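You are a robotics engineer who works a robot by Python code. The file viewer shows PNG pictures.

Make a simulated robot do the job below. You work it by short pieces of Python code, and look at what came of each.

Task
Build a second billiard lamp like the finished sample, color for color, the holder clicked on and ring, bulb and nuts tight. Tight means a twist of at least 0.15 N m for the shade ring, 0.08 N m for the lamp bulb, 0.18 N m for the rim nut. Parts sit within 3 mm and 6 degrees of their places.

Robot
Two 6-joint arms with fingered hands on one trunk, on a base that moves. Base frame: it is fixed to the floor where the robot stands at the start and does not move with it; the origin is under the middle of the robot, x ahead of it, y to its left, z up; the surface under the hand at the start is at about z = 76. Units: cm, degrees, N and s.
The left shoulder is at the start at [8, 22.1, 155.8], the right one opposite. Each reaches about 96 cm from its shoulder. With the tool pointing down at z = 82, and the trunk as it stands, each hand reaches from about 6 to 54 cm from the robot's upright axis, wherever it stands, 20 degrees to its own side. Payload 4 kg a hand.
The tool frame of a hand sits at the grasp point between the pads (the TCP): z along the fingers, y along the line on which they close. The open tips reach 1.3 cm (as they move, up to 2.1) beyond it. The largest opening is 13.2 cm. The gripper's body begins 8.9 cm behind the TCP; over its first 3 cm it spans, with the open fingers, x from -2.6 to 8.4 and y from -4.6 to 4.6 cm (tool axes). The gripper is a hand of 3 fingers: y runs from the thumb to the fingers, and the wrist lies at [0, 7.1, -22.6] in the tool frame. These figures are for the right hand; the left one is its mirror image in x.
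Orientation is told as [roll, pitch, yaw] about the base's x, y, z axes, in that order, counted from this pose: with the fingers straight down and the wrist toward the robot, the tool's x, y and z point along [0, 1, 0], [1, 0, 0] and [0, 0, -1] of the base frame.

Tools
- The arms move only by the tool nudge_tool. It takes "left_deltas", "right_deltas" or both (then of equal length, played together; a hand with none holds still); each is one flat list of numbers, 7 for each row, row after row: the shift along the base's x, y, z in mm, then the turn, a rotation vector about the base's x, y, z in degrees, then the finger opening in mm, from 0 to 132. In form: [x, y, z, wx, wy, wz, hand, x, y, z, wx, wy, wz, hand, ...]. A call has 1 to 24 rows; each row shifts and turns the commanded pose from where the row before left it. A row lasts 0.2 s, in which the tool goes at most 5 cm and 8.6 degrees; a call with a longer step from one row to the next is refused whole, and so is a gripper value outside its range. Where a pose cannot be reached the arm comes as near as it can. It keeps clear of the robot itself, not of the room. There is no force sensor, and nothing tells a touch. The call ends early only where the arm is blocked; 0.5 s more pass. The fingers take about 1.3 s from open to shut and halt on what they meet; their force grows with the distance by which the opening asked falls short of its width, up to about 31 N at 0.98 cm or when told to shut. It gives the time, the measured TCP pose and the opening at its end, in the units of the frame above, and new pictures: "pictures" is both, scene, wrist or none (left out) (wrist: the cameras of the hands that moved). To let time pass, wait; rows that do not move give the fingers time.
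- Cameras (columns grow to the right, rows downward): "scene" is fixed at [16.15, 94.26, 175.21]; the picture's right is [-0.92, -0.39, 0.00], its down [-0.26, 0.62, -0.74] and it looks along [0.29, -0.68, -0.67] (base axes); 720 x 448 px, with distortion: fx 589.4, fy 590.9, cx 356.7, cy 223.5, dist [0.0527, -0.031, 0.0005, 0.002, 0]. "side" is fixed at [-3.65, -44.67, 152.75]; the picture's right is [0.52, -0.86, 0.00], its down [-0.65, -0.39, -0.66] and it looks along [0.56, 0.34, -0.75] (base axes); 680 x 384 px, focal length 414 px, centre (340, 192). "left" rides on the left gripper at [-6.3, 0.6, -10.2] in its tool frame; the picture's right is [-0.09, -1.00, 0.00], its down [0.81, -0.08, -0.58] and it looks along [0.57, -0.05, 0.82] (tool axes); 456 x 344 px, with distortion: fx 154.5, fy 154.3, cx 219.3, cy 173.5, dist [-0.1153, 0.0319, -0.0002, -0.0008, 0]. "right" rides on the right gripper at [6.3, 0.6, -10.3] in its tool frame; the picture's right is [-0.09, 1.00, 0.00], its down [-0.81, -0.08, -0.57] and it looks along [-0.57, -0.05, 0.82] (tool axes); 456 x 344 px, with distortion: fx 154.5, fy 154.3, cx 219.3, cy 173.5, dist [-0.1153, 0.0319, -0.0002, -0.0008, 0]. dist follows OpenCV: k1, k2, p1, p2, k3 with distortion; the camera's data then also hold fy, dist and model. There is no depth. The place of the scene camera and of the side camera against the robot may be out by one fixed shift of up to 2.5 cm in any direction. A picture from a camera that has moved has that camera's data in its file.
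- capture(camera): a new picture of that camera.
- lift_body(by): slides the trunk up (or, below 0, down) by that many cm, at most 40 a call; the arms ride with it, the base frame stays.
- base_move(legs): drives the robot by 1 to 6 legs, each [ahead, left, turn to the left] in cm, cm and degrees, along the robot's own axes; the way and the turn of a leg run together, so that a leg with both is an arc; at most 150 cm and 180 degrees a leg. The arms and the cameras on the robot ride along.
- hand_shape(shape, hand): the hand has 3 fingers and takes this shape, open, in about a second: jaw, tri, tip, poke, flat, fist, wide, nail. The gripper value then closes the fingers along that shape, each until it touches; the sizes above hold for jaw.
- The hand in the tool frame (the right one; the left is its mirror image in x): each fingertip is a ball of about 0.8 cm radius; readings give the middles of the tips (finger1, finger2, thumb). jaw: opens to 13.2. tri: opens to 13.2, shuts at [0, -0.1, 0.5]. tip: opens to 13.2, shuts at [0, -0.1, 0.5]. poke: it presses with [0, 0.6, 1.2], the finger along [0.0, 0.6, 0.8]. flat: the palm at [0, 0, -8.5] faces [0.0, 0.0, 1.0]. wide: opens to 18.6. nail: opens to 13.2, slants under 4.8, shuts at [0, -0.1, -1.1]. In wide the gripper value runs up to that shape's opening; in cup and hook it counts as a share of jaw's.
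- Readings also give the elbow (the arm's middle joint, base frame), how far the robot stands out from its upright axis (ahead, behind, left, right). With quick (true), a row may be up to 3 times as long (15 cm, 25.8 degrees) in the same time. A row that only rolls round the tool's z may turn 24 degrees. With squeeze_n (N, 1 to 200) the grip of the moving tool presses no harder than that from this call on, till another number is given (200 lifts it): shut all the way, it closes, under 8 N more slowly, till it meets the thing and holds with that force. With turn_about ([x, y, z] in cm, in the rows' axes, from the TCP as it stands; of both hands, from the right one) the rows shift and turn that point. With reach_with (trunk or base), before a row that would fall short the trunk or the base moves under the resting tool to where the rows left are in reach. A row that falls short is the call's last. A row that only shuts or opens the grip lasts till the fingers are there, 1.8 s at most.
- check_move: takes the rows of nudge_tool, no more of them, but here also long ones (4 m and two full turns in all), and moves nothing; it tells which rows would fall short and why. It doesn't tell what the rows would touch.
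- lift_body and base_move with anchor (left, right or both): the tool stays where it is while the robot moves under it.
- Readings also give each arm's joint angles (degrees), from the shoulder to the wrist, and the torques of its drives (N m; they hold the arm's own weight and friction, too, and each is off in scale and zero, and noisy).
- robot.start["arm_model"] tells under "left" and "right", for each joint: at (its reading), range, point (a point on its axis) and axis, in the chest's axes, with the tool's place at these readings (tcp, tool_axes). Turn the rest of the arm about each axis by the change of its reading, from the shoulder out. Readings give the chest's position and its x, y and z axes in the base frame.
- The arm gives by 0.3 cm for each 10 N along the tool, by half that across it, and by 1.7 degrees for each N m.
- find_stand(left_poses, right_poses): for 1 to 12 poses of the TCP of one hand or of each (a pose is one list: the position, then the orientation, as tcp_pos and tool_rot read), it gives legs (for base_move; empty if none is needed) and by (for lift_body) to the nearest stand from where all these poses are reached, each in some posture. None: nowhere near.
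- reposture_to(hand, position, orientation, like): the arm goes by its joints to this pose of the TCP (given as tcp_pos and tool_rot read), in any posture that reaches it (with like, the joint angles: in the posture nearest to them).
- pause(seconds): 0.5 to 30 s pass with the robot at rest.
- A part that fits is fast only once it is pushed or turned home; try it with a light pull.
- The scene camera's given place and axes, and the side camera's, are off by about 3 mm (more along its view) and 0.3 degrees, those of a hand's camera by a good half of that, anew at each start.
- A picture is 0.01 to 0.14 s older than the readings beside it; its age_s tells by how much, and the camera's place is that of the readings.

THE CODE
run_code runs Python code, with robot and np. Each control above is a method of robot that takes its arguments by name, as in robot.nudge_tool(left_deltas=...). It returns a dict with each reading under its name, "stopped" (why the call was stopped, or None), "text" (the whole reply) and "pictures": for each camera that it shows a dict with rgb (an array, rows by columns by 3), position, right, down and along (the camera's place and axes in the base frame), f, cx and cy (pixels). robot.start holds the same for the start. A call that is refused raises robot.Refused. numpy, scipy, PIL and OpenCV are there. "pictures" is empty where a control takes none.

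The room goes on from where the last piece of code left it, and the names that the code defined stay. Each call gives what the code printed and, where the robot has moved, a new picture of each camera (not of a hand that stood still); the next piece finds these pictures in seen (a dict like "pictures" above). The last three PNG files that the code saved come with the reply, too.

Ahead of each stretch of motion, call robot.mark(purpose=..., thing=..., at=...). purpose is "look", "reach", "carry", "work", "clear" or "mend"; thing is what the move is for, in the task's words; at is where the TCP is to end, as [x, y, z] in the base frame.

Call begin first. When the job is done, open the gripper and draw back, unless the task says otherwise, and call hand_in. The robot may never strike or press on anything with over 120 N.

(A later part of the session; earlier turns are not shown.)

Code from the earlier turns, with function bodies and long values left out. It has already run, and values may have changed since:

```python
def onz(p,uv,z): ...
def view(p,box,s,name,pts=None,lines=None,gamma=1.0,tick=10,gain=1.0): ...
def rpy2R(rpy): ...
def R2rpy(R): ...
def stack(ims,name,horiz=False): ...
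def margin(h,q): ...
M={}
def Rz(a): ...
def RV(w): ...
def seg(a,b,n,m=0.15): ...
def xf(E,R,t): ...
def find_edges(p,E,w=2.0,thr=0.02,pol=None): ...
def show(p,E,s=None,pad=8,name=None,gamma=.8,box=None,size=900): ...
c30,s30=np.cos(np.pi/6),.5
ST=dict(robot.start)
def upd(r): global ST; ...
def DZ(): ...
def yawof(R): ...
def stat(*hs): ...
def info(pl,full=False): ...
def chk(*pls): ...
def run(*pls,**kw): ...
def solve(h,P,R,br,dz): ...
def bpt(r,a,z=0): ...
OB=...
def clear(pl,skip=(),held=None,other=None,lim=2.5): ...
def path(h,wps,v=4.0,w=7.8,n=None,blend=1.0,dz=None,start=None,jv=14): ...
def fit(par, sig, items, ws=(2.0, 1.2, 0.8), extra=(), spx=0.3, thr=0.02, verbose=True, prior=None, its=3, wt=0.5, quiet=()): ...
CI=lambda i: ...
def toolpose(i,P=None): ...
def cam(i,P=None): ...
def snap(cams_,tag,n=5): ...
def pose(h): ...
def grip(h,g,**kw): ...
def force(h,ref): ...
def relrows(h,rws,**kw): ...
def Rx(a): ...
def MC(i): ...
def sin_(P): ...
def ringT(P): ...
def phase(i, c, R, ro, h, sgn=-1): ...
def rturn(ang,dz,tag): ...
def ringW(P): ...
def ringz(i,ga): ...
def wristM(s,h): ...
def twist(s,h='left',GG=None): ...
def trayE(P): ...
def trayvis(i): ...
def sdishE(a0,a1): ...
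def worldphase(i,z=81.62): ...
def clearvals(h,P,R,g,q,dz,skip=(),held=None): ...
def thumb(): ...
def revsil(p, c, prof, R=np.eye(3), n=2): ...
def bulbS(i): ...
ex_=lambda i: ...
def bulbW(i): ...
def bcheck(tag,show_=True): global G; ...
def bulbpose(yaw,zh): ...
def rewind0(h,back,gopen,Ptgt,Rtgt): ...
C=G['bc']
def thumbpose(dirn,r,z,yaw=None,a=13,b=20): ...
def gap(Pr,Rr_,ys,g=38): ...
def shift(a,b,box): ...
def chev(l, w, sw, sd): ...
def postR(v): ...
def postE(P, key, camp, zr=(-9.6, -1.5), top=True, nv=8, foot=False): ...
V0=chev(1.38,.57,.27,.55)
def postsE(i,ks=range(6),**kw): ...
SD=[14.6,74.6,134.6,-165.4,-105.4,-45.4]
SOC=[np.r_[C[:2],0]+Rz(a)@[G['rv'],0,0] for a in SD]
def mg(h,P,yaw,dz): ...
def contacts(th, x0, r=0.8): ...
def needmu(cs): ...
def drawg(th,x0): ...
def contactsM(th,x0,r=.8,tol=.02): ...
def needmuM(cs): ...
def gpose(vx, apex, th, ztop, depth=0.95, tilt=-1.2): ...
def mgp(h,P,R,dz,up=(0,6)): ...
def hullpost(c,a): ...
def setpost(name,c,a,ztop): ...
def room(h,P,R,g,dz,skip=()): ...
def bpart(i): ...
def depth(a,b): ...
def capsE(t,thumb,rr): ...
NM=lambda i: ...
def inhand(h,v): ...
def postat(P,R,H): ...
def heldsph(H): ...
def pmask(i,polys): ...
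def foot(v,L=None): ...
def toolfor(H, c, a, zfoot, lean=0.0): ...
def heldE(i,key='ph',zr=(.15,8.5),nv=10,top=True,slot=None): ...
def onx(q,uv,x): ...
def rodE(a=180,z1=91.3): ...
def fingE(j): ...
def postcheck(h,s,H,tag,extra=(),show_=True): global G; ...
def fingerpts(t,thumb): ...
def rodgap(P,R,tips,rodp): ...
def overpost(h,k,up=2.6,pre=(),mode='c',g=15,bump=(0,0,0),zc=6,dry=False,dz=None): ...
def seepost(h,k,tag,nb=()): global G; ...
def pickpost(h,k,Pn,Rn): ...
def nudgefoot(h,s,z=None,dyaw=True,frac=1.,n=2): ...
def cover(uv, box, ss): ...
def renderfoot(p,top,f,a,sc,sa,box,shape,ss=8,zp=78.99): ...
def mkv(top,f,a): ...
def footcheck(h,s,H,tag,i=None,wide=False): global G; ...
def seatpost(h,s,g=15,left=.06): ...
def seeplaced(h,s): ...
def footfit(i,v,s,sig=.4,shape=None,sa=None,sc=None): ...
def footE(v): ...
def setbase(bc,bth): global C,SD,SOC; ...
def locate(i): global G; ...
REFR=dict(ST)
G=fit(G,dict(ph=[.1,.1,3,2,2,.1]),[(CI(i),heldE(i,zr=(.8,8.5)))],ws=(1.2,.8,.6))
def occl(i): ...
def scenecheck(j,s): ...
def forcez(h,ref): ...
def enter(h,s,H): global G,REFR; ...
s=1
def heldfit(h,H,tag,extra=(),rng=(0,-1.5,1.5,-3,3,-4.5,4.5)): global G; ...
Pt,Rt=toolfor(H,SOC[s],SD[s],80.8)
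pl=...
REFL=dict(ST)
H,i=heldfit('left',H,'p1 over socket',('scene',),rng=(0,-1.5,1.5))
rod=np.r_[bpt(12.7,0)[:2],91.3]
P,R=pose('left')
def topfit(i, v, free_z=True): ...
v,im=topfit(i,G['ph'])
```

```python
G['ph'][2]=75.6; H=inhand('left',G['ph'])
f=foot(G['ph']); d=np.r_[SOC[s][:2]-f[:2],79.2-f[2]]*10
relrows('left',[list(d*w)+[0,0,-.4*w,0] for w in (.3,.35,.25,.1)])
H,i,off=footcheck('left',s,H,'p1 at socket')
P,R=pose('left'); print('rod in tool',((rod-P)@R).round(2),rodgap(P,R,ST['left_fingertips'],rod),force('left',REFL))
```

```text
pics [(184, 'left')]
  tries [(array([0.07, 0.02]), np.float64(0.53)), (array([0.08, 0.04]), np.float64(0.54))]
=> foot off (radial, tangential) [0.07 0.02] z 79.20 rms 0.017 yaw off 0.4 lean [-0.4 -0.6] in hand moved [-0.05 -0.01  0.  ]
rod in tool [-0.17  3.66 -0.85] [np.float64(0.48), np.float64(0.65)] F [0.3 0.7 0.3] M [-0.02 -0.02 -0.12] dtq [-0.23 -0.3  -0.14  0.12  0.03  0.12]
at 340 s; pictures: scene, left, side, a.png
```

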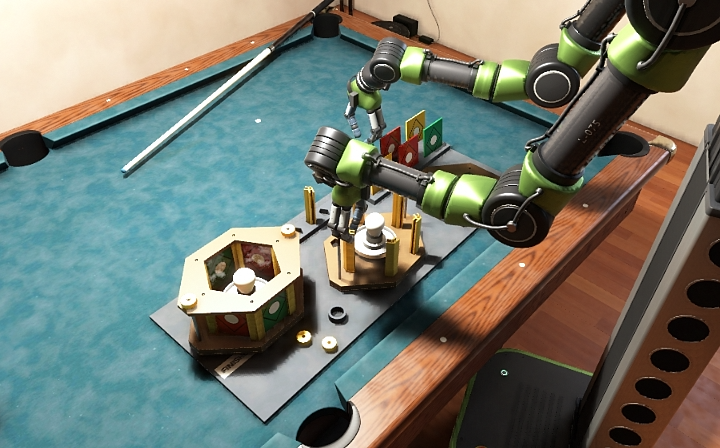

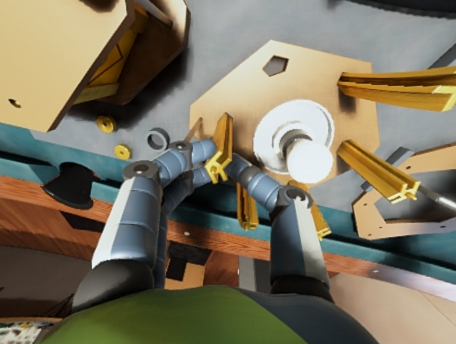

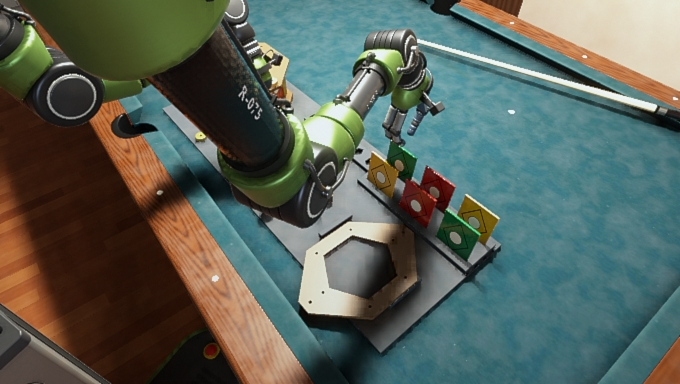

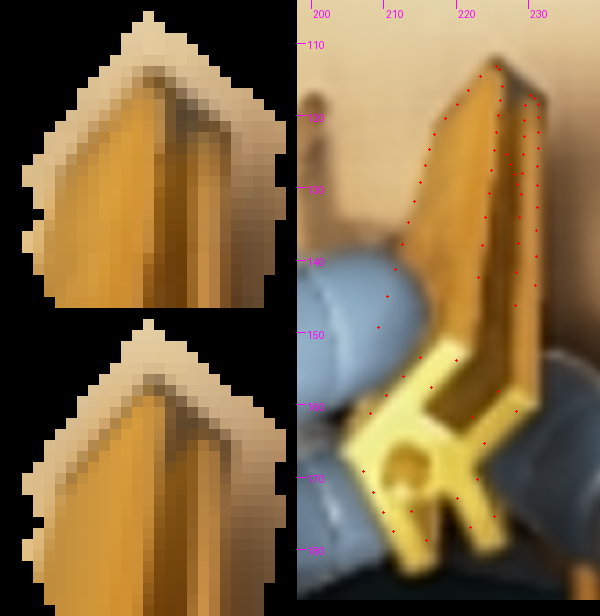

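```python
relrows('left',[[0,-.8,-1.1,0,0,0,0]])
H,i,off=footcheck('left',s,H,'p1 centred')
```

```text
pics [(185, 'left')]
  tries [(array([-0.07,  0.08]), np.float64(0.53)), (array([-0.07,  0.05]), np.float64(0.53))]
=> foot off (radial, tangential) [-0.07  0.05] z 79.12 rms 0.017 yaw off 0.4 lean [-0.5 -0.7] in hand moved [-0.    0.01  0.  ]
at 341 s; pictures: scene, side, a.png
```

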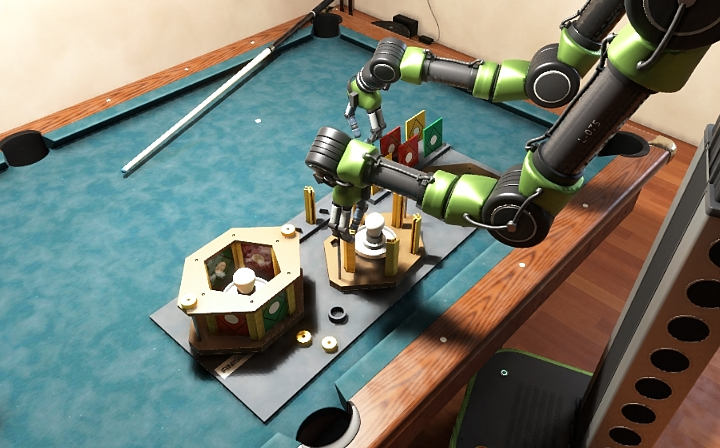

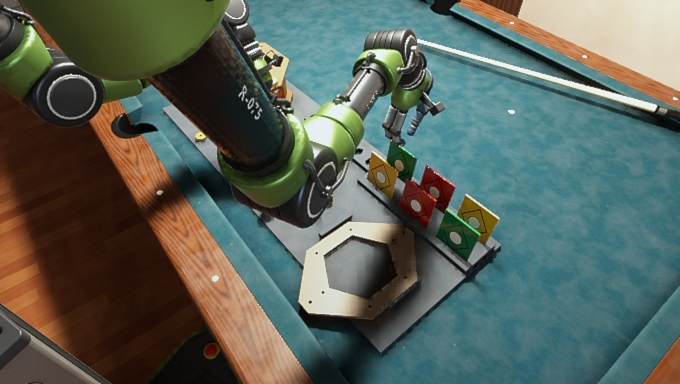

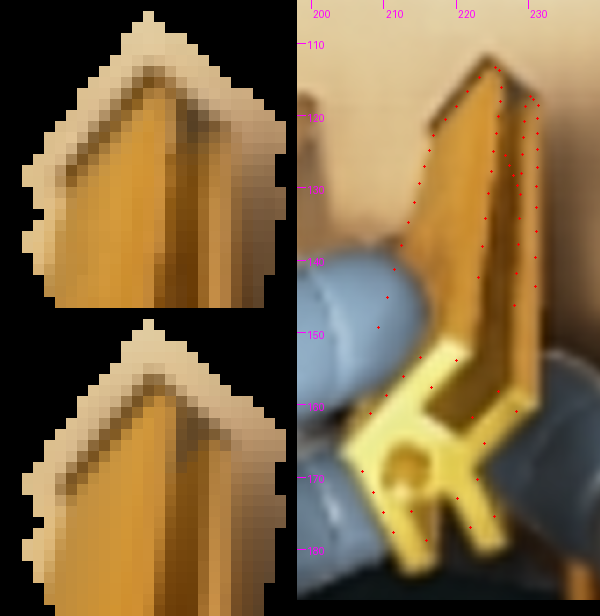

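```python
def enter(h,s,H,pre=(0,0)):
    global G,REFR
    REFR=dict(ST); Pa=pose(h)[0]
    relrows(h,[[pre[0],pre[1],-.5,0,0,0,0],[0,0,-1,0,0,0,0],[0,0,-1.5,0,0,0,0],[0,0,-2,0,0,0,0]])
    i,=snap([h],'entering %d'%s); locate(i); G['ph']=postat(*toolpose(i),H); G=fit(G,dict(ph=[.1,.1,3,2,2,.15]),[(CI(i),heldE(i,zr=(.8,8.5)))],ws=(1.2,.8,.6),verbose=False)
    print('moved',(pose(h)[0]-Pa).round(2),force(h,REFR),'foot',foot(G['ph']).round(2))
    show(cam(i),heldE(i,zr=(.8,8.5))(G),size=600,gamma=1.0,pad=12,name='a.png')
    return forcez(h,REFR)<4 and foot(G['ph'])[2]<78.8
ok=enter('left',s,H,(.4,.35))
P,R=pose('left'); print(ok,'rod in tool',((rod-P)@R).round(2),rodgap(P,R,ST['left_fingertips'],rod),[rodgap(P-[0,0,d],R,[[-1.2,1.5,.5],[1.2,1.5,.5]],rod) for d in (0,.3,.6)])
```

```text
pics [(186, 'left')]
moved [ 0.04 -0.05 -0.52] F [-1.4  0.4  0.5] M [-0.02 -0.2   0.11] dtq [-0.18  1.28 -0.68  0.04  0.05 -0.1 ] foot [52.75 12.93 78.68]
True rod in tool [-0.13  3.9  -1.44] [np.float64(0.43), np.float64(0.56)] [[np.float64(0.17), np.float64(0.4)], [np.float64(0.12), np.float64(0.35)], [np.float64(0.07), np.float64(0.3)]]
at 342 s; pictures: scene, left, side, a.png
```

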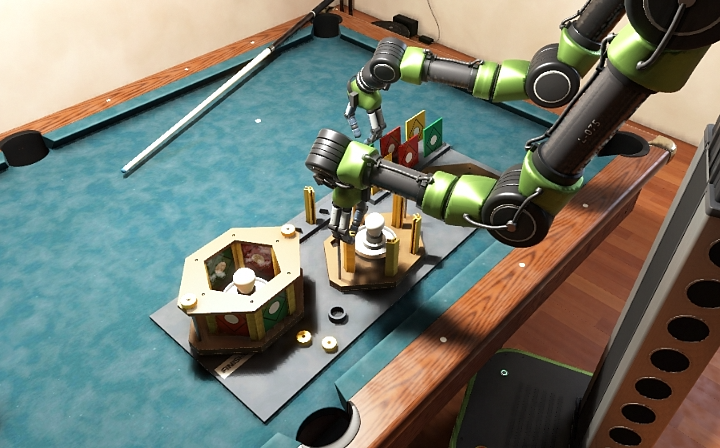

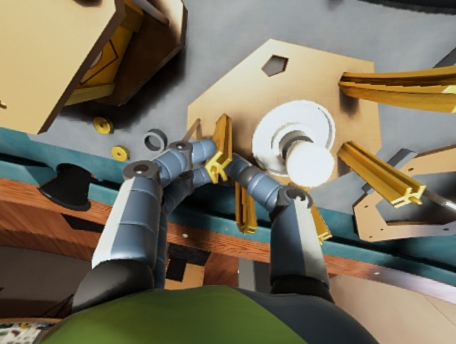

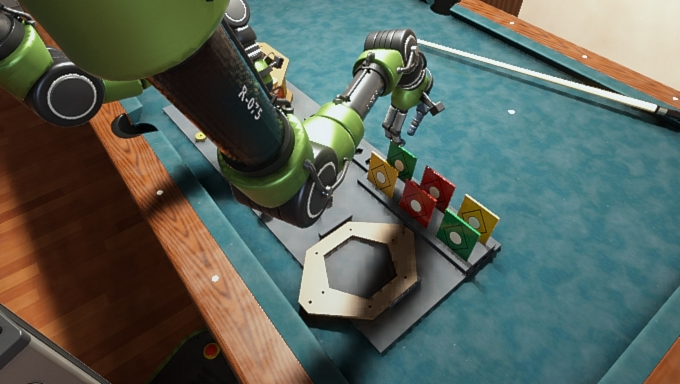

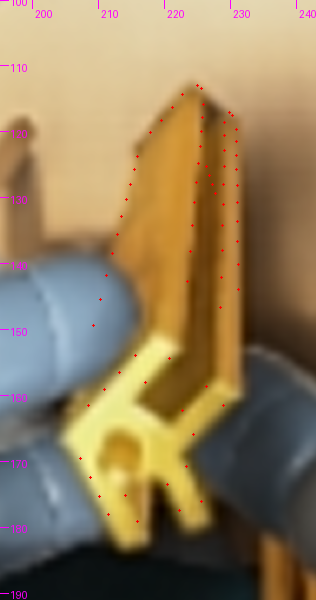

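```python
relrows('left',[[.4,0,-2,0,0,0,0],[.3,0,-2,0,0,0,0]])
robot.mark(purpose='clear',thing='fifth post',at=[52.7,12.5,94])
grip('left',13); v=seeplaced('left',s); assert abs(v[5]-89)<.35
P,R=pose('left'); PA,RA=gpose(G['p2'],-108.9,0,88.06,depth=.8)
pl=path('left',[(P+[0,0,2.2],R,14,'c',1.2),(P+[0,-.5,5.5],R,15,'c',2.5),(PA+[0,0,2.6+8.5],RA,18,'h',None,[0,0,1.5])],v=3.5); info(pl); clear(pl,lim=2)
print([mgp('left',PA,RA,d,(-.2,3)).round() for d in (-13,-13.5,-14)],solve('left',PA,RA,0,-13.5).round())
```

```text
left width 1.11 tips [[-1.28, 1.4, 0.51], [1.27, 1.21, 0.53], [-0.03, -1.49, 0.44]] tcp [52.61, 12.44, 89.05] [0.6, -4.7, 78.6]
pics [(187, 'left')]
placed [52.76 12.85 75.52  0.93  0.62 88.86] socket [52.71 12.98  0.  ]
left 31 rows; max step 29.6 mm 7.5 deg min margin 5 max dq 7 end q [-25.  47.   0.  39. -39. -91. -82.] max tilt 23
  clear left {'rodL': (-0.1, 'finger', 0), 's1': (-0.0, 'finger', 0), 's1pin': (0.5, 'finger', 2), 'other': (7.2, 'wrist/wrist', 31)}
[np.float64(24.0), np.float64(23.0), np.float64(23.0)] [-25.  49.   0.  30. -39. -86. -78.]
at 344 s; pictures: scene, left, side, b.png
```

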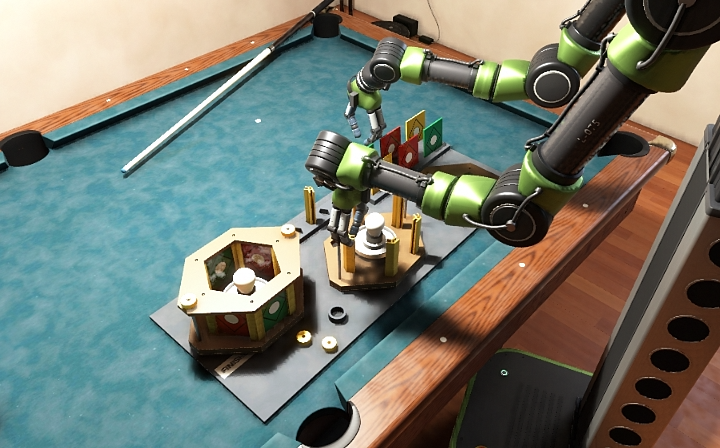

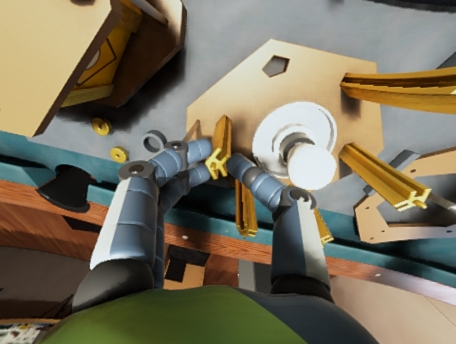

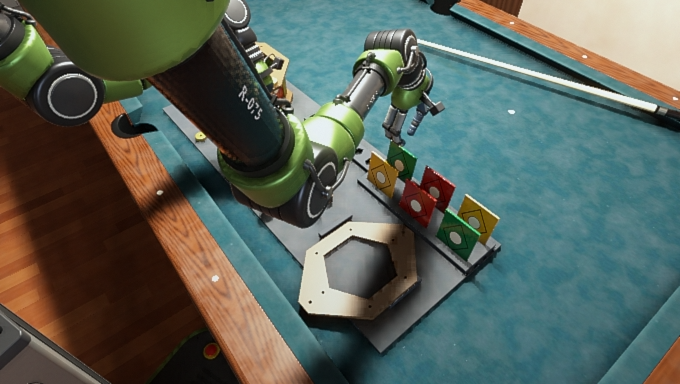

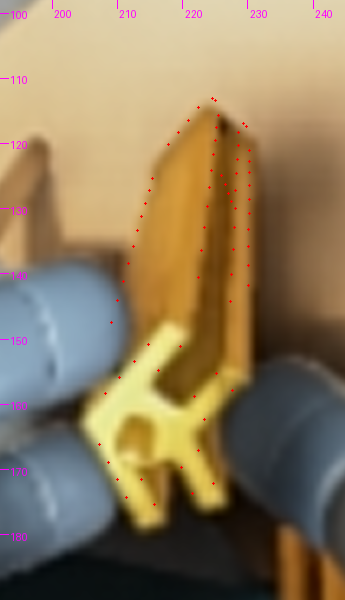

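```python
Pr,Rr=pose('right'); pR=path('right',[([59.3,-30.6,91.2],161.1,24)],v=1.5); info(pR); clear(pR,other=pl)
robot.mark(purpose='reach',thing='sixth post',at=[float(x) for x in PA])
run(pl,pR)
upd(robot.lift_body(by=-8.5,anchor='right')); stat()
Pn,Rn=seepost('left',2,'over p2')
ir,=snap(['right'],'waiting over R2')
```

```text
right 10 rows; max step 13.6 mm 0.0 deg min margin 5 max dq 2 end q [   8.   10.    0.   85.   -8.  -56. -167.] max tilt 0
  clear right {}
  left at [67.97  0.81 98.64] [-0.1, -1.2, -109.3] err [ 0.21 -0.07 -0.18] [ 0.   0.1 -0.4] w 1.65
  right at [ 59.09 -30.68  91.31] [0.0, 0.1, 161.2] err [-0.21 -0.08  0.11] [-0.  -0.1  0.1] w 2.16
left tcp [67.85, 0.9, 90.25] rot [-0.1, -1.4, -109.1] w 1.65 jaw tips [[-1.2, 1.62, 0.5], [1.2, 1.61, 0.46], [0.03, -1.82, 0.39]] 
    q [-25.5, 46.4, 0.0, 39.4, -38.5, -90.6, -82.3] tq [0.31, 21.65, 1.33, 8.37, -0.57, 0.09, 0.09]
right tcp [59.06, -30.63, 91.34] rot [0.0, 0.1, 161.2] w 2.16 jaw tips [[1.23, 1.95, 0.48], [-1.19, 1.95, 0.56], [-0.04, -1.91, 0.54]] 
    q [8.0, 11.0, 0.0, 97.9, -7.4, -69.4, -169.1] tq [1.2, 11.41, -0.5, 10.09, -0.07, 0.55, 0.0]
clock 353.0 dz -13.3 base [-0.05, 0.17, 0.0]
pics [(188, 'left')]
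n,med: 27:0.19
   p2 [ 6.7700e+01  5.6000e-01 -1.1023e+02 -6.0000e-02  5.0000e-02  8.8070e+01] +- [0.04 0.01 1.13 0.17 0.2  0.03]
to go [-0.08 -0.   -2.59] 0.2
pics [(189, 'right')]
at 353 s; pictures: scene, right, left, side, a.png
```

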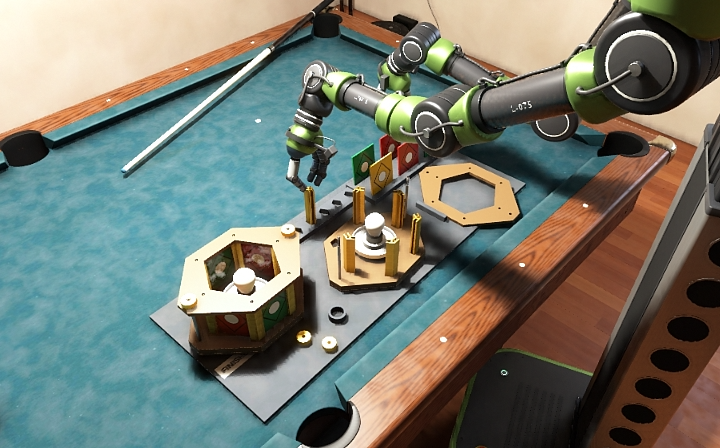

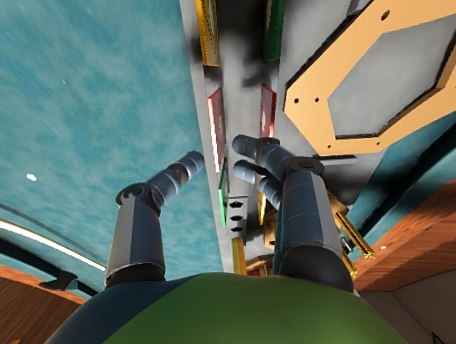

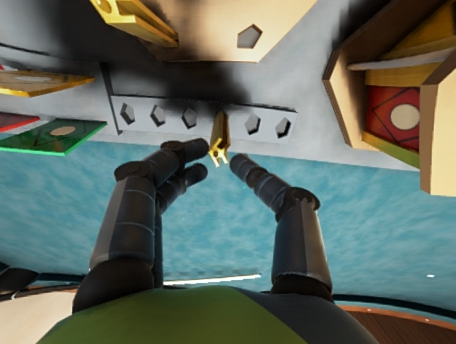

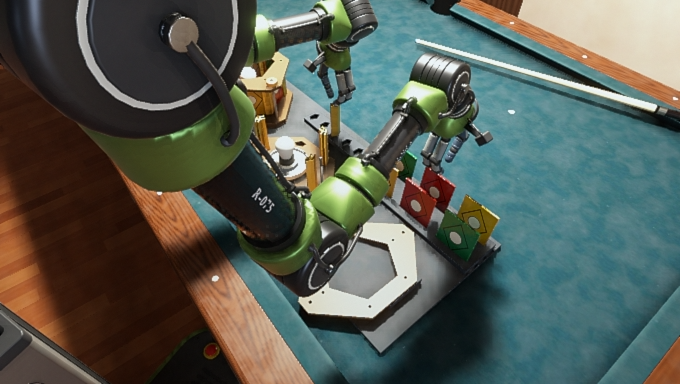

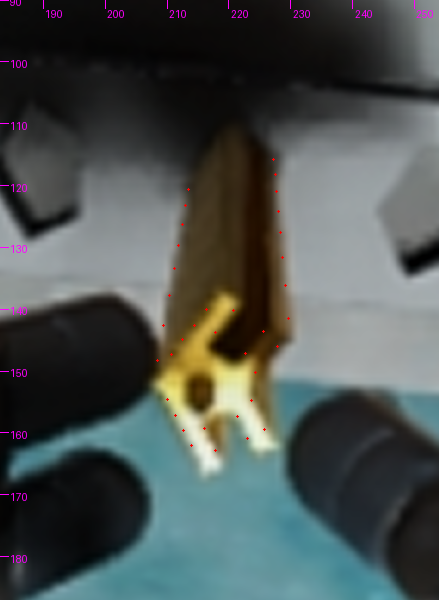

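```python
Pn,Rn=gpose(G['p2'],-108.9,0,88.06,depth=.8,tilt=-3.0)
H=pickpost('left',2,Pn,Rn); print(H[0].round(2))
assert .3<ST['left_width']<.8
s=0; Pt,Rt=toolfor(H,SOC[s],SD[s],79.6)
for d in (-2.5,-3,-3.5,-4,-4.5): print(d,[(round(margin('left',q_)),round(q_[3])) if q_ is not None else None for q_ in (solve('left',Pt+[0,0,u],Rt,0,d) for u in (-1.9,0,1,2.5))])
```

```text
left at [67.8   0.93 87.74] [0.0, -2.9, -109.1] err [-0.01  0.06  0.02] [ 0.1 -0.  -0.2] w 1.65
  left width 0.61 tips [[-1.1, 1.07, 0.5], [1.2, 1.04, 0.59], [-0.02, -1.21, 0.44]] tcp [67.78, 0.95, 87.7] [0.0, -2.9, -109.1]
pics [(190, 'left')]
in rack [  67.63    0.59 -108.94    0.54    0.28   88.07]
[ 0.04  0.47 -0.36]
-2.5 [(16, 22), (9, 34), (6, 39), (2, 44)]
-3 [(14, 26), (7, 36), (5, 40), (1, 45)]
-3.5 [(12, 30), (6, 39), (4, 42), (0, 47)]
-4 [(10, 32), (5, 40), (2, 44), (-1, 48)]
-4.5 [(8, 35), (4, 42), (1, 45), (-2, 49)]
at 356 s; pictures: scene, left, side, b.png
```

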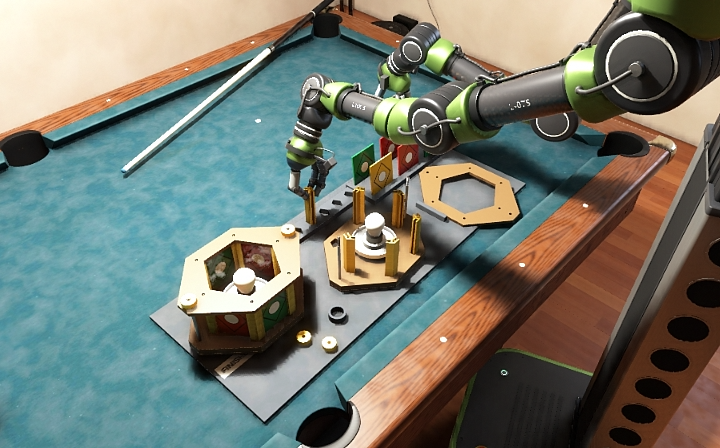

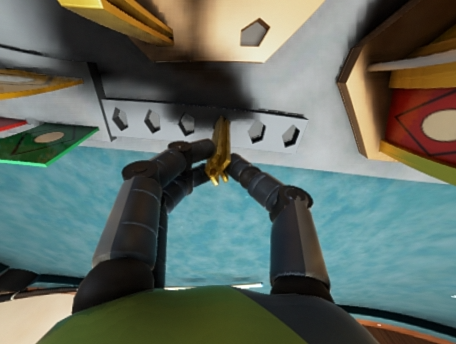

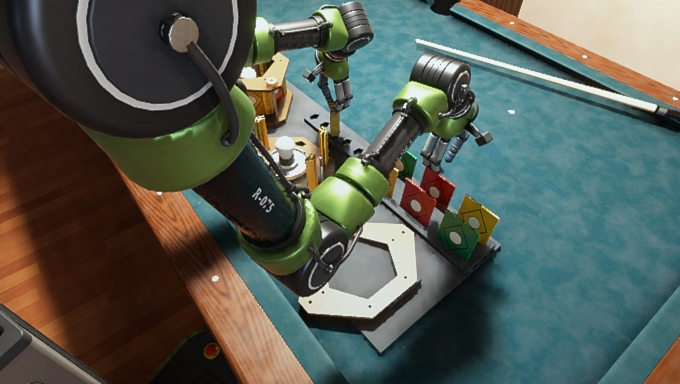

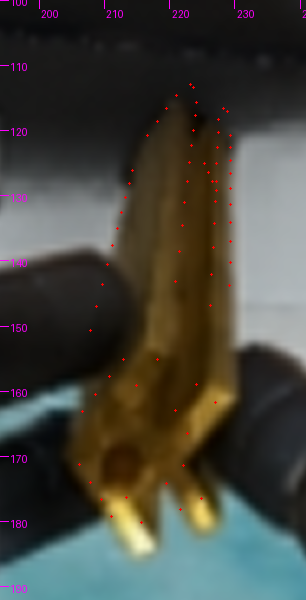

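```python
robot.mark(purpose='carry',thing='sixth post to its socket',at=[float(x) for x in toolfor(H,SOC[s],SD[s],77.8)[0]])
upd(robot.lift_body(by=10.3,anchor='right')); stat()
H,i=heldfit('left',H,'p2 lifted',('scene','side'),rng=(0,-1.5,1.5,-3,3))
P,R=pose('left'); Pt,Rt=toolfor(H,SOC[s],SD[s],79.6); print(R2rpy(Rt).round(1))
print([(round(margin('left',q_)),round(q_[3])) if q_ is not None else None for q_ in (solve('left',Pt+[0,0,u],Rt,0,DZ()) for u in (-1.9,0,1,2.5))])
pl=path('left',[(Pt+[0,0,1.2],Rt,0,'h',None,[0,0,1]),(Pt,Rt,0,'c',.8)],v=2.5); info(pl); clear(pl,held=heldsph(H),lim=3.5)
for k in range(0,len(pl['P']),3): print(pl['P'][k].round(1),R2rpy(pl['R'][k]).round(0),pl['q'][k].round(0))
chk(pl)
```

```text
left tcp [67.74, 1.05, 97.8] rot [0.0, -2.9, -109.1] w 0.61 jaw tips [[-1.1, 1.07, 0.5], [1.18, 1.03, 0.57], [-0.02, -1.21, 0.44]] 
    q [-24.8, 46.8, 0.0, 34.7, -37.1, -86.5, -80.2] tq [-0.07, 21.87, 1.68, 8.27, -0.66, -0.07, 0.05]
right tcp [59.11, -30.64, 91.29] rot [0.0, 0.1, 161.2] w 2.16 jaw tips [[1.23, 1.95, 0.48], [-1.19, 1.95, 0.56], [-0.04, -1.91, 0.54]] 
    q [8.0, 10.0, 0.0, 82.3, -8.7, -52.9, -166.4] tq [1.03, 10.23, -0.75, 10.94, -0.06, 0.27, -0.02]
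clock 358.2 dz -3.3 base [-0.05, 0.17, 0.0]
pics [(191, 'left'), (192, 'scene'), (193, 'side')]
post [  67.67    0.68 -108.38    0.85    0.43   98.27] foot moved in tool [-0.1  -0.19 -0.05]
[ 0.8 -3.6 14.4]
[(13, 28), (7, 38), (4, 41), (1, 46)]
left 20 rows; max step 13.6 mm 7.6 deg min margin 4 max dq 7 end q [ -15.   38.    0.   38.   17. -108.   30.] max tilt 9
  clear left {'base': (0.7, 'held', 20), 'dish': (2.5, 'held', 20), 'tray': (2.9, 'held', 20)}
[67.7  1.1 97.8] [   0.   -3. -109.] [-25.  48.   0.  33. -37. -86. -80.]
[66.5  1.8 97.5] [  0.  -3. -94.] [-24.  48.   0.  31. -35. -93. -67.]
[64.4  3.1 96.7] [  1.  -2. -71.] [ -23.   48.    0.   30.  -28. -103.  -48.]
[63.4  3.7 95.5] [  1.  -4. -49.] [ -21.   47.    0.   30.  -17. -109.  -28.]
[63.4  4.  94.2] [  1.  -9. -26.] [ -19.   45.    0.   33.   -5. -109.   -7.]
[62.1  4.9 92.8] [-0. -8. -3.] [ -17.   41.    0.   37.    7. -109.   14.]
[59.2  6.1 91.1] [ 1. -4. 14.] [ -15.   38.    0.   40.   17. -110.   30.]
every row is in reach
left fingertips at the last pose, as now bent (base frame): [[60.5, 5.2, 90.1], [59.9, 7.5, 90.1], [58.0, 5.7, 90.1]]
at 358 s; pictures: scene, left, side, a.png
```

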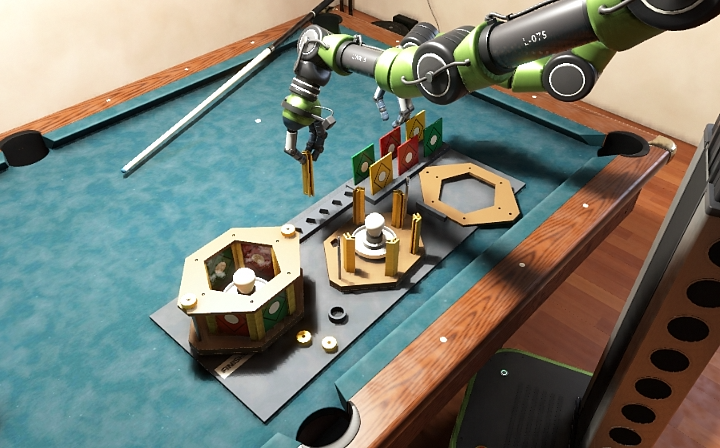

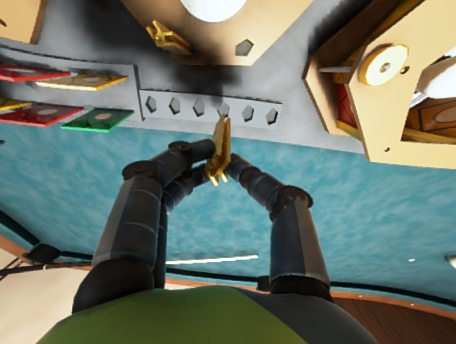

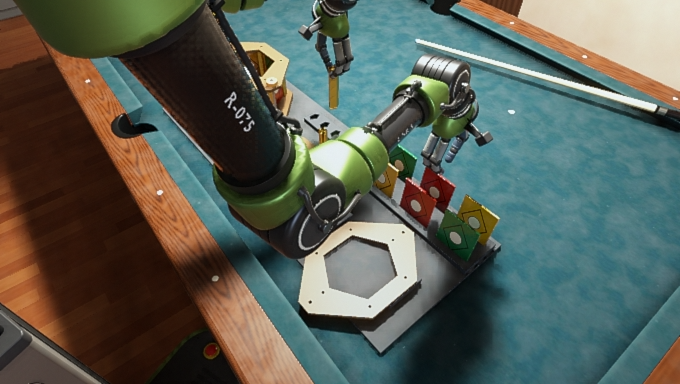

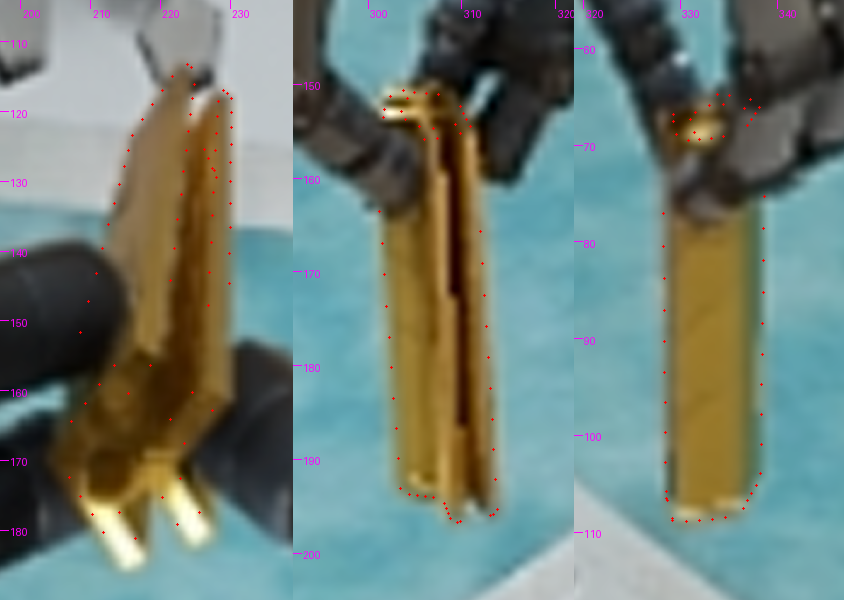

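```python
run(pl,squeeze_n=9); REFL=dict(ST); print(DZ())
H,i,off=footcheck('left',s,H,'p2 over socket',wide=True)
v,im=topfit(i,G['ph']); print('top fit',v.round(2),G['ph'].round(2)); im.save('b.png')
```

```text
left at [59.1   5.94 90.64] [0.9, -3.4, 14.7] err [ 0.   -0.17  0.26] [0.1 0.2 0.3] w 0.51
-3.3100000000000023
pics [(194, 'left')]
foot [59.59  6.05 79.86] off (radial, tangential) 0.07 -0.26 yaw off -1.0 top leans (rad,tan) deg [-0.3  0.6] foot moved in hand [ 0.12 -0.14  0.01] score 6.1 0
  tries [(array([ 0.05, -0.29]), np.float64(0.56)), (array([ 0.03, -0.28]), np.float64(0.54)), (array([ 0.06, -0.31]), np.float64(0.59))]
=> foot off (radial, tangential) [ 0.03 -0.28] z 79.85 rms 0.018 yaw off 0.2 lean [-0.1  0.7] in hand moved [ 0.09 -0.15  0.  ]
top fit [59.5   6.12 14.89 -0.68 -0.27 91.21] [59.51  6.16 15.47 -0.68 -0.27 91.07]
at 363 s; pictures: scene, left, side, a.png, b.png
```

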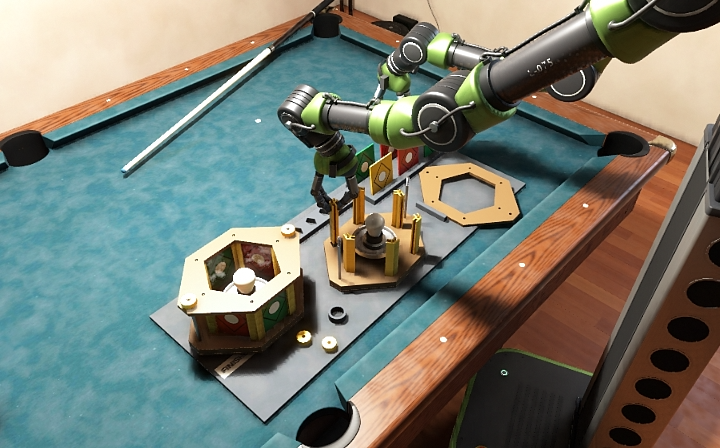

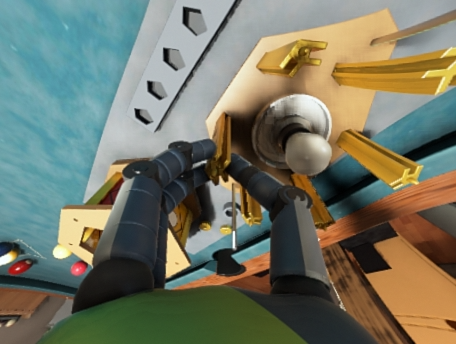

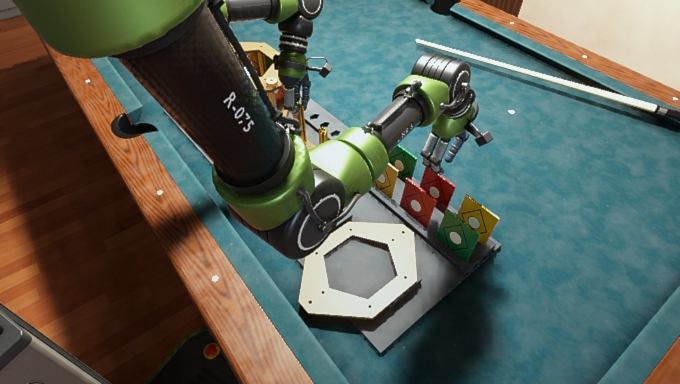

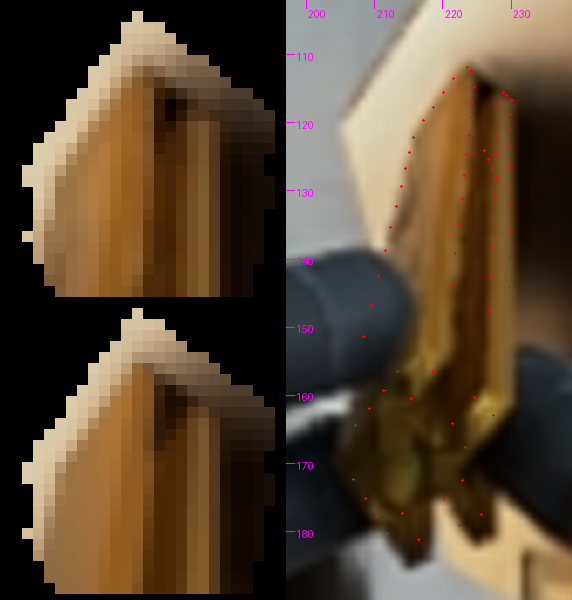

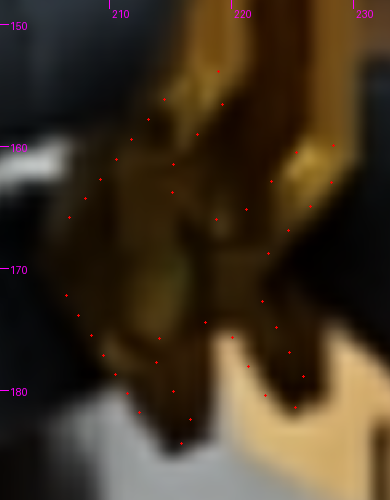

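```python
nudgefoot('left',s,79.17,dyaw=False,n=3,frac=.85)
H,i,off=footcheck('left',s,H,'p2 at socket')
```

```text
shift [-0.09  0.22 -0.68] 0
pics [(195, 'left')]
  tries [(array([0.03, 0.02]), np.float64(0.78)), (array([ 0.01, -0.02]), np.float64(0.78))]
=> foot off (radial, tangential) [0.03 0.02] z 79.09 rms 0.021 yaw off 0.2 lean [-0.2  0.6] in hand moved [0.01 0.02 0.  ]
at 365 s; pictures: scene, left, side, a.png
```

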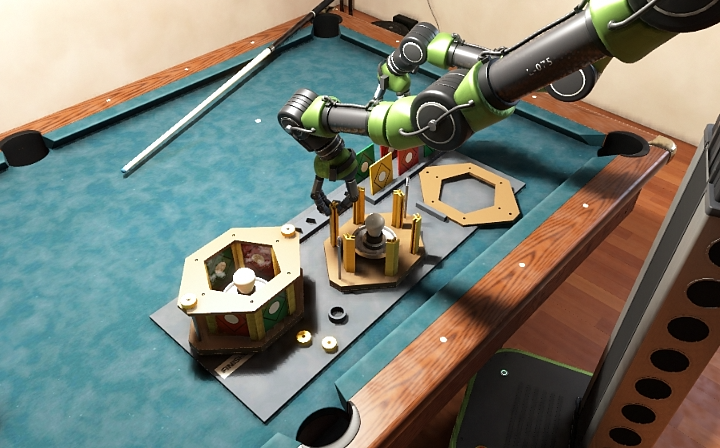

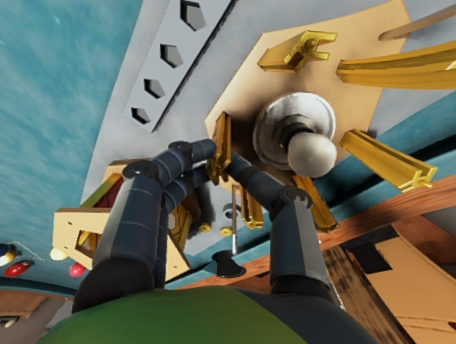

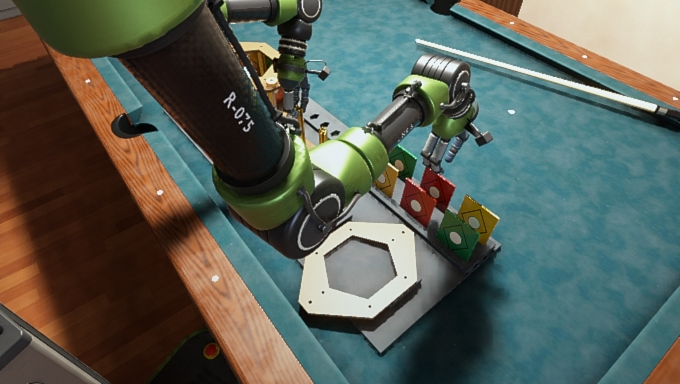

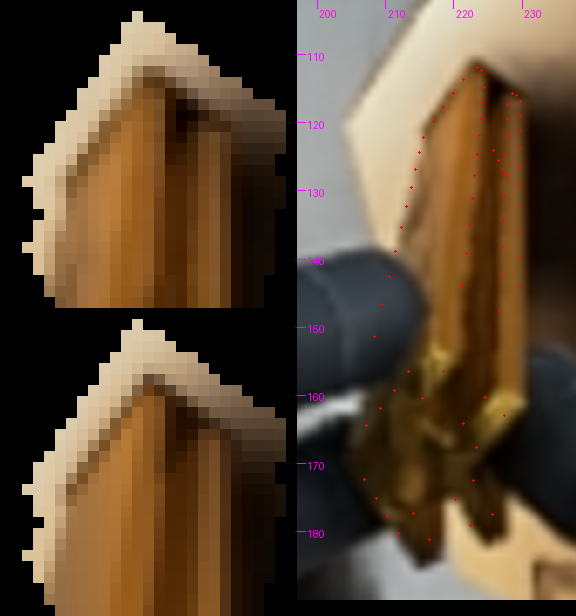

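```python
ok=enter('left',s,H,(-.1,0))
if ok: v=seatpost('left',s); print(v.round(2))
print(DZ())
```

```text
pics [(196, 'left')]
moved [-0.08  0.04 -0.51] F [ 0.3 -0.4 -0.4] M [-0.06  0.01  0.01] dtq [ 0.09 -0.01 -0.05 -0.14 -0.11  0.07] foot [59.51  6.24 78.64]
seated? F [-0.1 -0.9  0.1] M [ 0.09 -0.04 -0.  ] dtq [ 0.57  0.08 -0.39 -0.1  -0.04  0.03]
  left width 1.33 tips [[-1.17, 1.56, 0.5], [1.16, 1.57, 0.6], [0.0, -1.67, 0.4]] tcp [59.13, 6.01, 88.52] [1.0, -3.4, 14.6]
pics [(197, 'left')]
placed [59.47  6.22 14.3   0.54 -0.21 89.07] socket [59.45  6.28  0.  ]
[59.47  6.22 14.3   0.54 -0.21 89.07]
-3.280000000000001
at 368 s; pictures: scene, left, side, a.png, b.png
```

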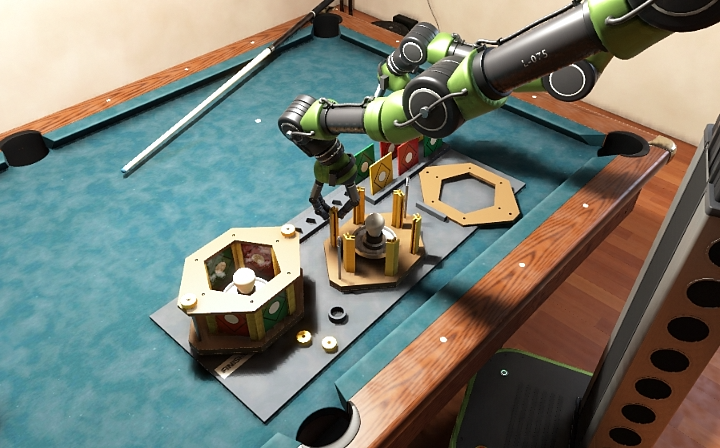

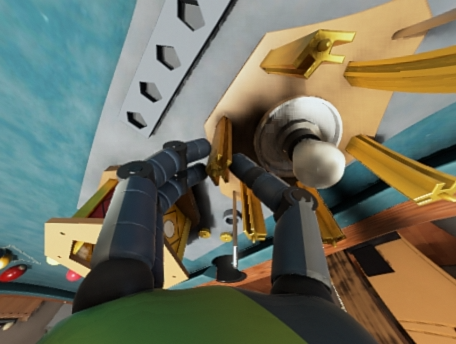

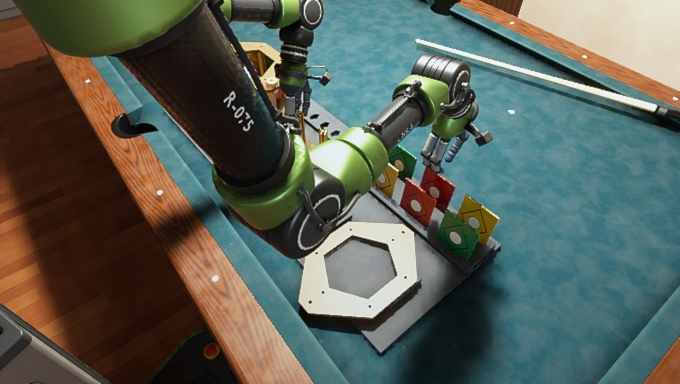

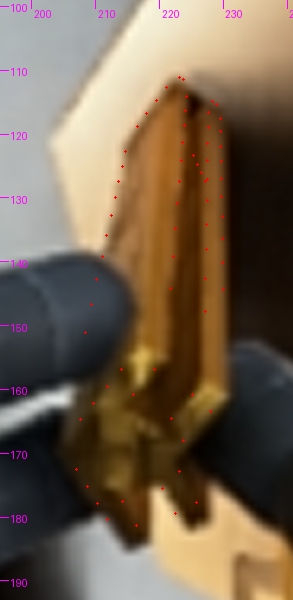

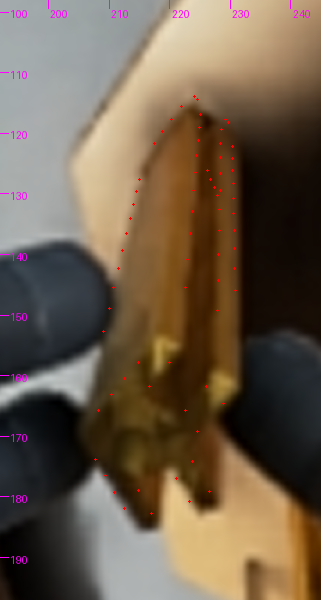

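```python
print({k:np.round(v,2) for k,v in M.items() if k[0] in 'YRG' and len(k)==3} if isinstance(M,dict) else type(M))
PN={}
for n in ('Y1','R1','G1','G2','R2','Y2'):
    q_=np.array(OB[n][1]); PN[n]=q_.mean(0)
SN=[(SD[k]+30+180)%360-180 for k in range(6)]; AP=G['rv']*c30
SC=[np.r_[C[:2],0]+Rz(a)@[AP,0,0] for a in SN]
dzs=[2,0,-3.3,-6,-9]
def mq(h,P,R,dz,ups):
    o=[solve(h,np.array(P)+[0,0,u],R,0,dz) for u in ups]
    return '   .    ' if any(x is None for x in o) else '%3d/%4d'%(min(margin(h,x) for x in o),o[0][6])
for h in ('right','left'):
    print(h,dzs)
    for n,c in PN.items():
        for ty in (0,-10,10):
            r=[mq(h,np.r_[c,86],rpy2R([0,0,161.1])@Rx(-2.5)@RV([0,ty,0]),d,(0,6,13)) for d in dzs]
            if any('.' not in x for x in r): print('  ',n,'%3d'%ty,' '.join(r))
    for k in range(6):
        for y in (SN[k],SN[k]+180):
            r=[mq(h,np.r_[SC[k][:2],88.4],rpy2R([0,0,y])@Rx(-2.5),d,(0,5,11)) for d in dzs]
            if any(x[0]!=' ' or (x.strip()!='.' and int(x[:3])>=0) for x in r): print('   side %d n %4d yaw %4d'%(k,SN[k],(y+180)%360-180),' '.join(r))
ir,=snap(['right'],'over R2'); locate(ir)
stack([view(cam(ir),(195,75,290,235),6,None,gamma=1.3),view(cam(169),(195,75,290,235),6,None,gamma=1.3)],'a.png',True)
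```

```text
{'Y1L': array([ 58.49, -14.41,  86.74]), 'Y1R': array([ 55.78, -22.19,  86.6 ]), 'R1L': array([ 54.94, -24.75,  86.55]), 'R1R': array([ 52.18, -32.41,  86.47]), 'G1L': array([ 51.28, -35.18,  86.61]), 'G1R': array([ 48.75, -42.96,  86.55]), 'G2L': array([ 64.09, -16.32,  86.66]), 'G2R': array([ 61.5 , -24.18,  86.39]), 'R2L': array([ 60.56, -26.73,  86.64]), 'R2R': array([ 58.02, -34.48,  86.49]), 'Y2L': array([ 56.72, -37.21,  86.8 ]), 'Y2R': array([ 54.31, -45.02,  86.61])}
right [2, 0, -3.3, -6, -9]
   Y1   0  21/-140  20/-142  18/-145  17/-147  16/-149
   Y1 -10  19/-148  18/-149  17/-150  17/-151  16/-152
   Y1  10  22/-134  21/-137  18/-141  16/-144  14/-147
   R1   0   5/-160   5/-162   4/-163   3/-164   3/-165
   R1 -10   0/-172   0/-172   0/-171   1/-170   1/-170
   R1  10   9/-151   7/-153   6/-157   4/-159   2/-161
   G1   0  -3/ 174  -4/ 174  -4/ 175  -4/ 175  -4/ 175
   G1 -10   0/ 163   0/ 165  -2/ 167  -3/ 169  -4/ 170
   G1  10  -7/-173  -7/-174  -7/-176  -7/-177  -7/-179
   G2   0  19/-140  18/-144  16/-147  15/-149  14/-151
   G2 -10  16/-151  15/-152  15/-154  15/-154  14/-155
   G2  10  21/-131  19/-136  17/-142  15/-145  13/-148
   R2   0   4/-162   3/-163   3/-165   2/-166   2/-167
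   R2 -10  -2/-174  -2/-174   0/-172   0/-172   0/-171
   R2  10   7/-151   6/-154   4/-158   3/-160   1/-162
   Y2   0  -4/ 174  -4/ 174  -4/ 175  -4/ 175  -4/ 176
   Y2 -10   0/ 162  -1/ 164  -2/ 167  -3/ 169  -4/ 171
   Y2  10  -7/-172  -7/-174  -7/-176  -7/-177  -7/-179
   side 0 n   45 yaw -134   7/ 157   7/ 159   6/ 161   5/ 163   4/ 164
   side 1 n  105 yaw  105    .       4/ -53   0/ -57  -3/ -61  -7/ -64
   side 1 n  105 yaw  -74  32/  94  29/  97  25/ 101  22/ 104  18/ 107
   side 2 n  165 yaw  165  34/-107  31/-110  27/-113  23/-116  19/-118
   side 2 n  165 yaw  -14  -4/  47  -6/  49 -11/  52 -14/  55 -18/  57
   side 3 n -134 yaw -134  12/ 153  12/ 154  10/ 156   9/ 157   8/ 159
   side 3 n -134 yaw   45 -17/ -15 -20/ -15 -25/ -17 -29/ -18 -34/ -19
   side 4 n  -74 yaw  -74  19/  80  17/  83  13/  87   9/  90   6/  93
   side 4 n  -74 yaw  105  12/ -69   9/ -72   5/ -76   2/ -78  -1/ -82
   side 5 n  -14 yaw  -14    .        .        .      -9/  35 -14/  38
   side 5 n  -14 yaw  165  41/-117  39/-120  37/-125  35/-127  31/-130
left [2, 0, -3.3, -6, -9]
   Y1   0    .        .        .      16/-144  15/-148
   Y1 -10    .        .        .        .      16/-142
   Y1  10    .        .      15/-150  15/-153  15/-154
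   R1  10    .        .        .        .      20/-135
   side 0 n   45 yaw   45   2/  48   0/  51  -4/  55  -8/  58 -12/  61
   side 0 n   45 yaw -134  33/-100  31/-103  26/-107  23/-110  19/-113
   side 1 n  105 yaw  105  30/ 102  27/ 104  22/ 107  19/ 110  15/ 113
   side 1 n  105 yaw  -74  -2/ -53  -5/ -55  -9/ -58 -13/ -61 -16/ -64
   side 2 n  165 yaw  165   5/-162   5/-163   4/-164   3/-165   2/-166
   side 2 n  165 yaw  -14 -19/   9 -23/  10 -28/  11 -32/  11 -37/  12
   side 3 n -134 yaw -134  20/ -86  17/ -88  13/ -91  10/ -94   6/ -97
   side 3 n -134 yaw   45   7/  67   5/  69   0/  73  -2/  76  -5/  79
   side 4 n  -74 yaw  -74    .      -4/ -35  -9/ -40 -13/ -42 -17/ -45
   side 4 n  -74 yaw  105  42/ 115  39/ 118  35/ 122  31/ 124  27/ 127
   side 5 n  -14 yaw  -14    .        .        .     -18/   6 -23/   7
   side 5 n  -14 yaw  165   1/-167   1/-168   0/-169   0/-169   0/-170
pics [(198, 'right')]
at 368 s; pictures: a.png
```

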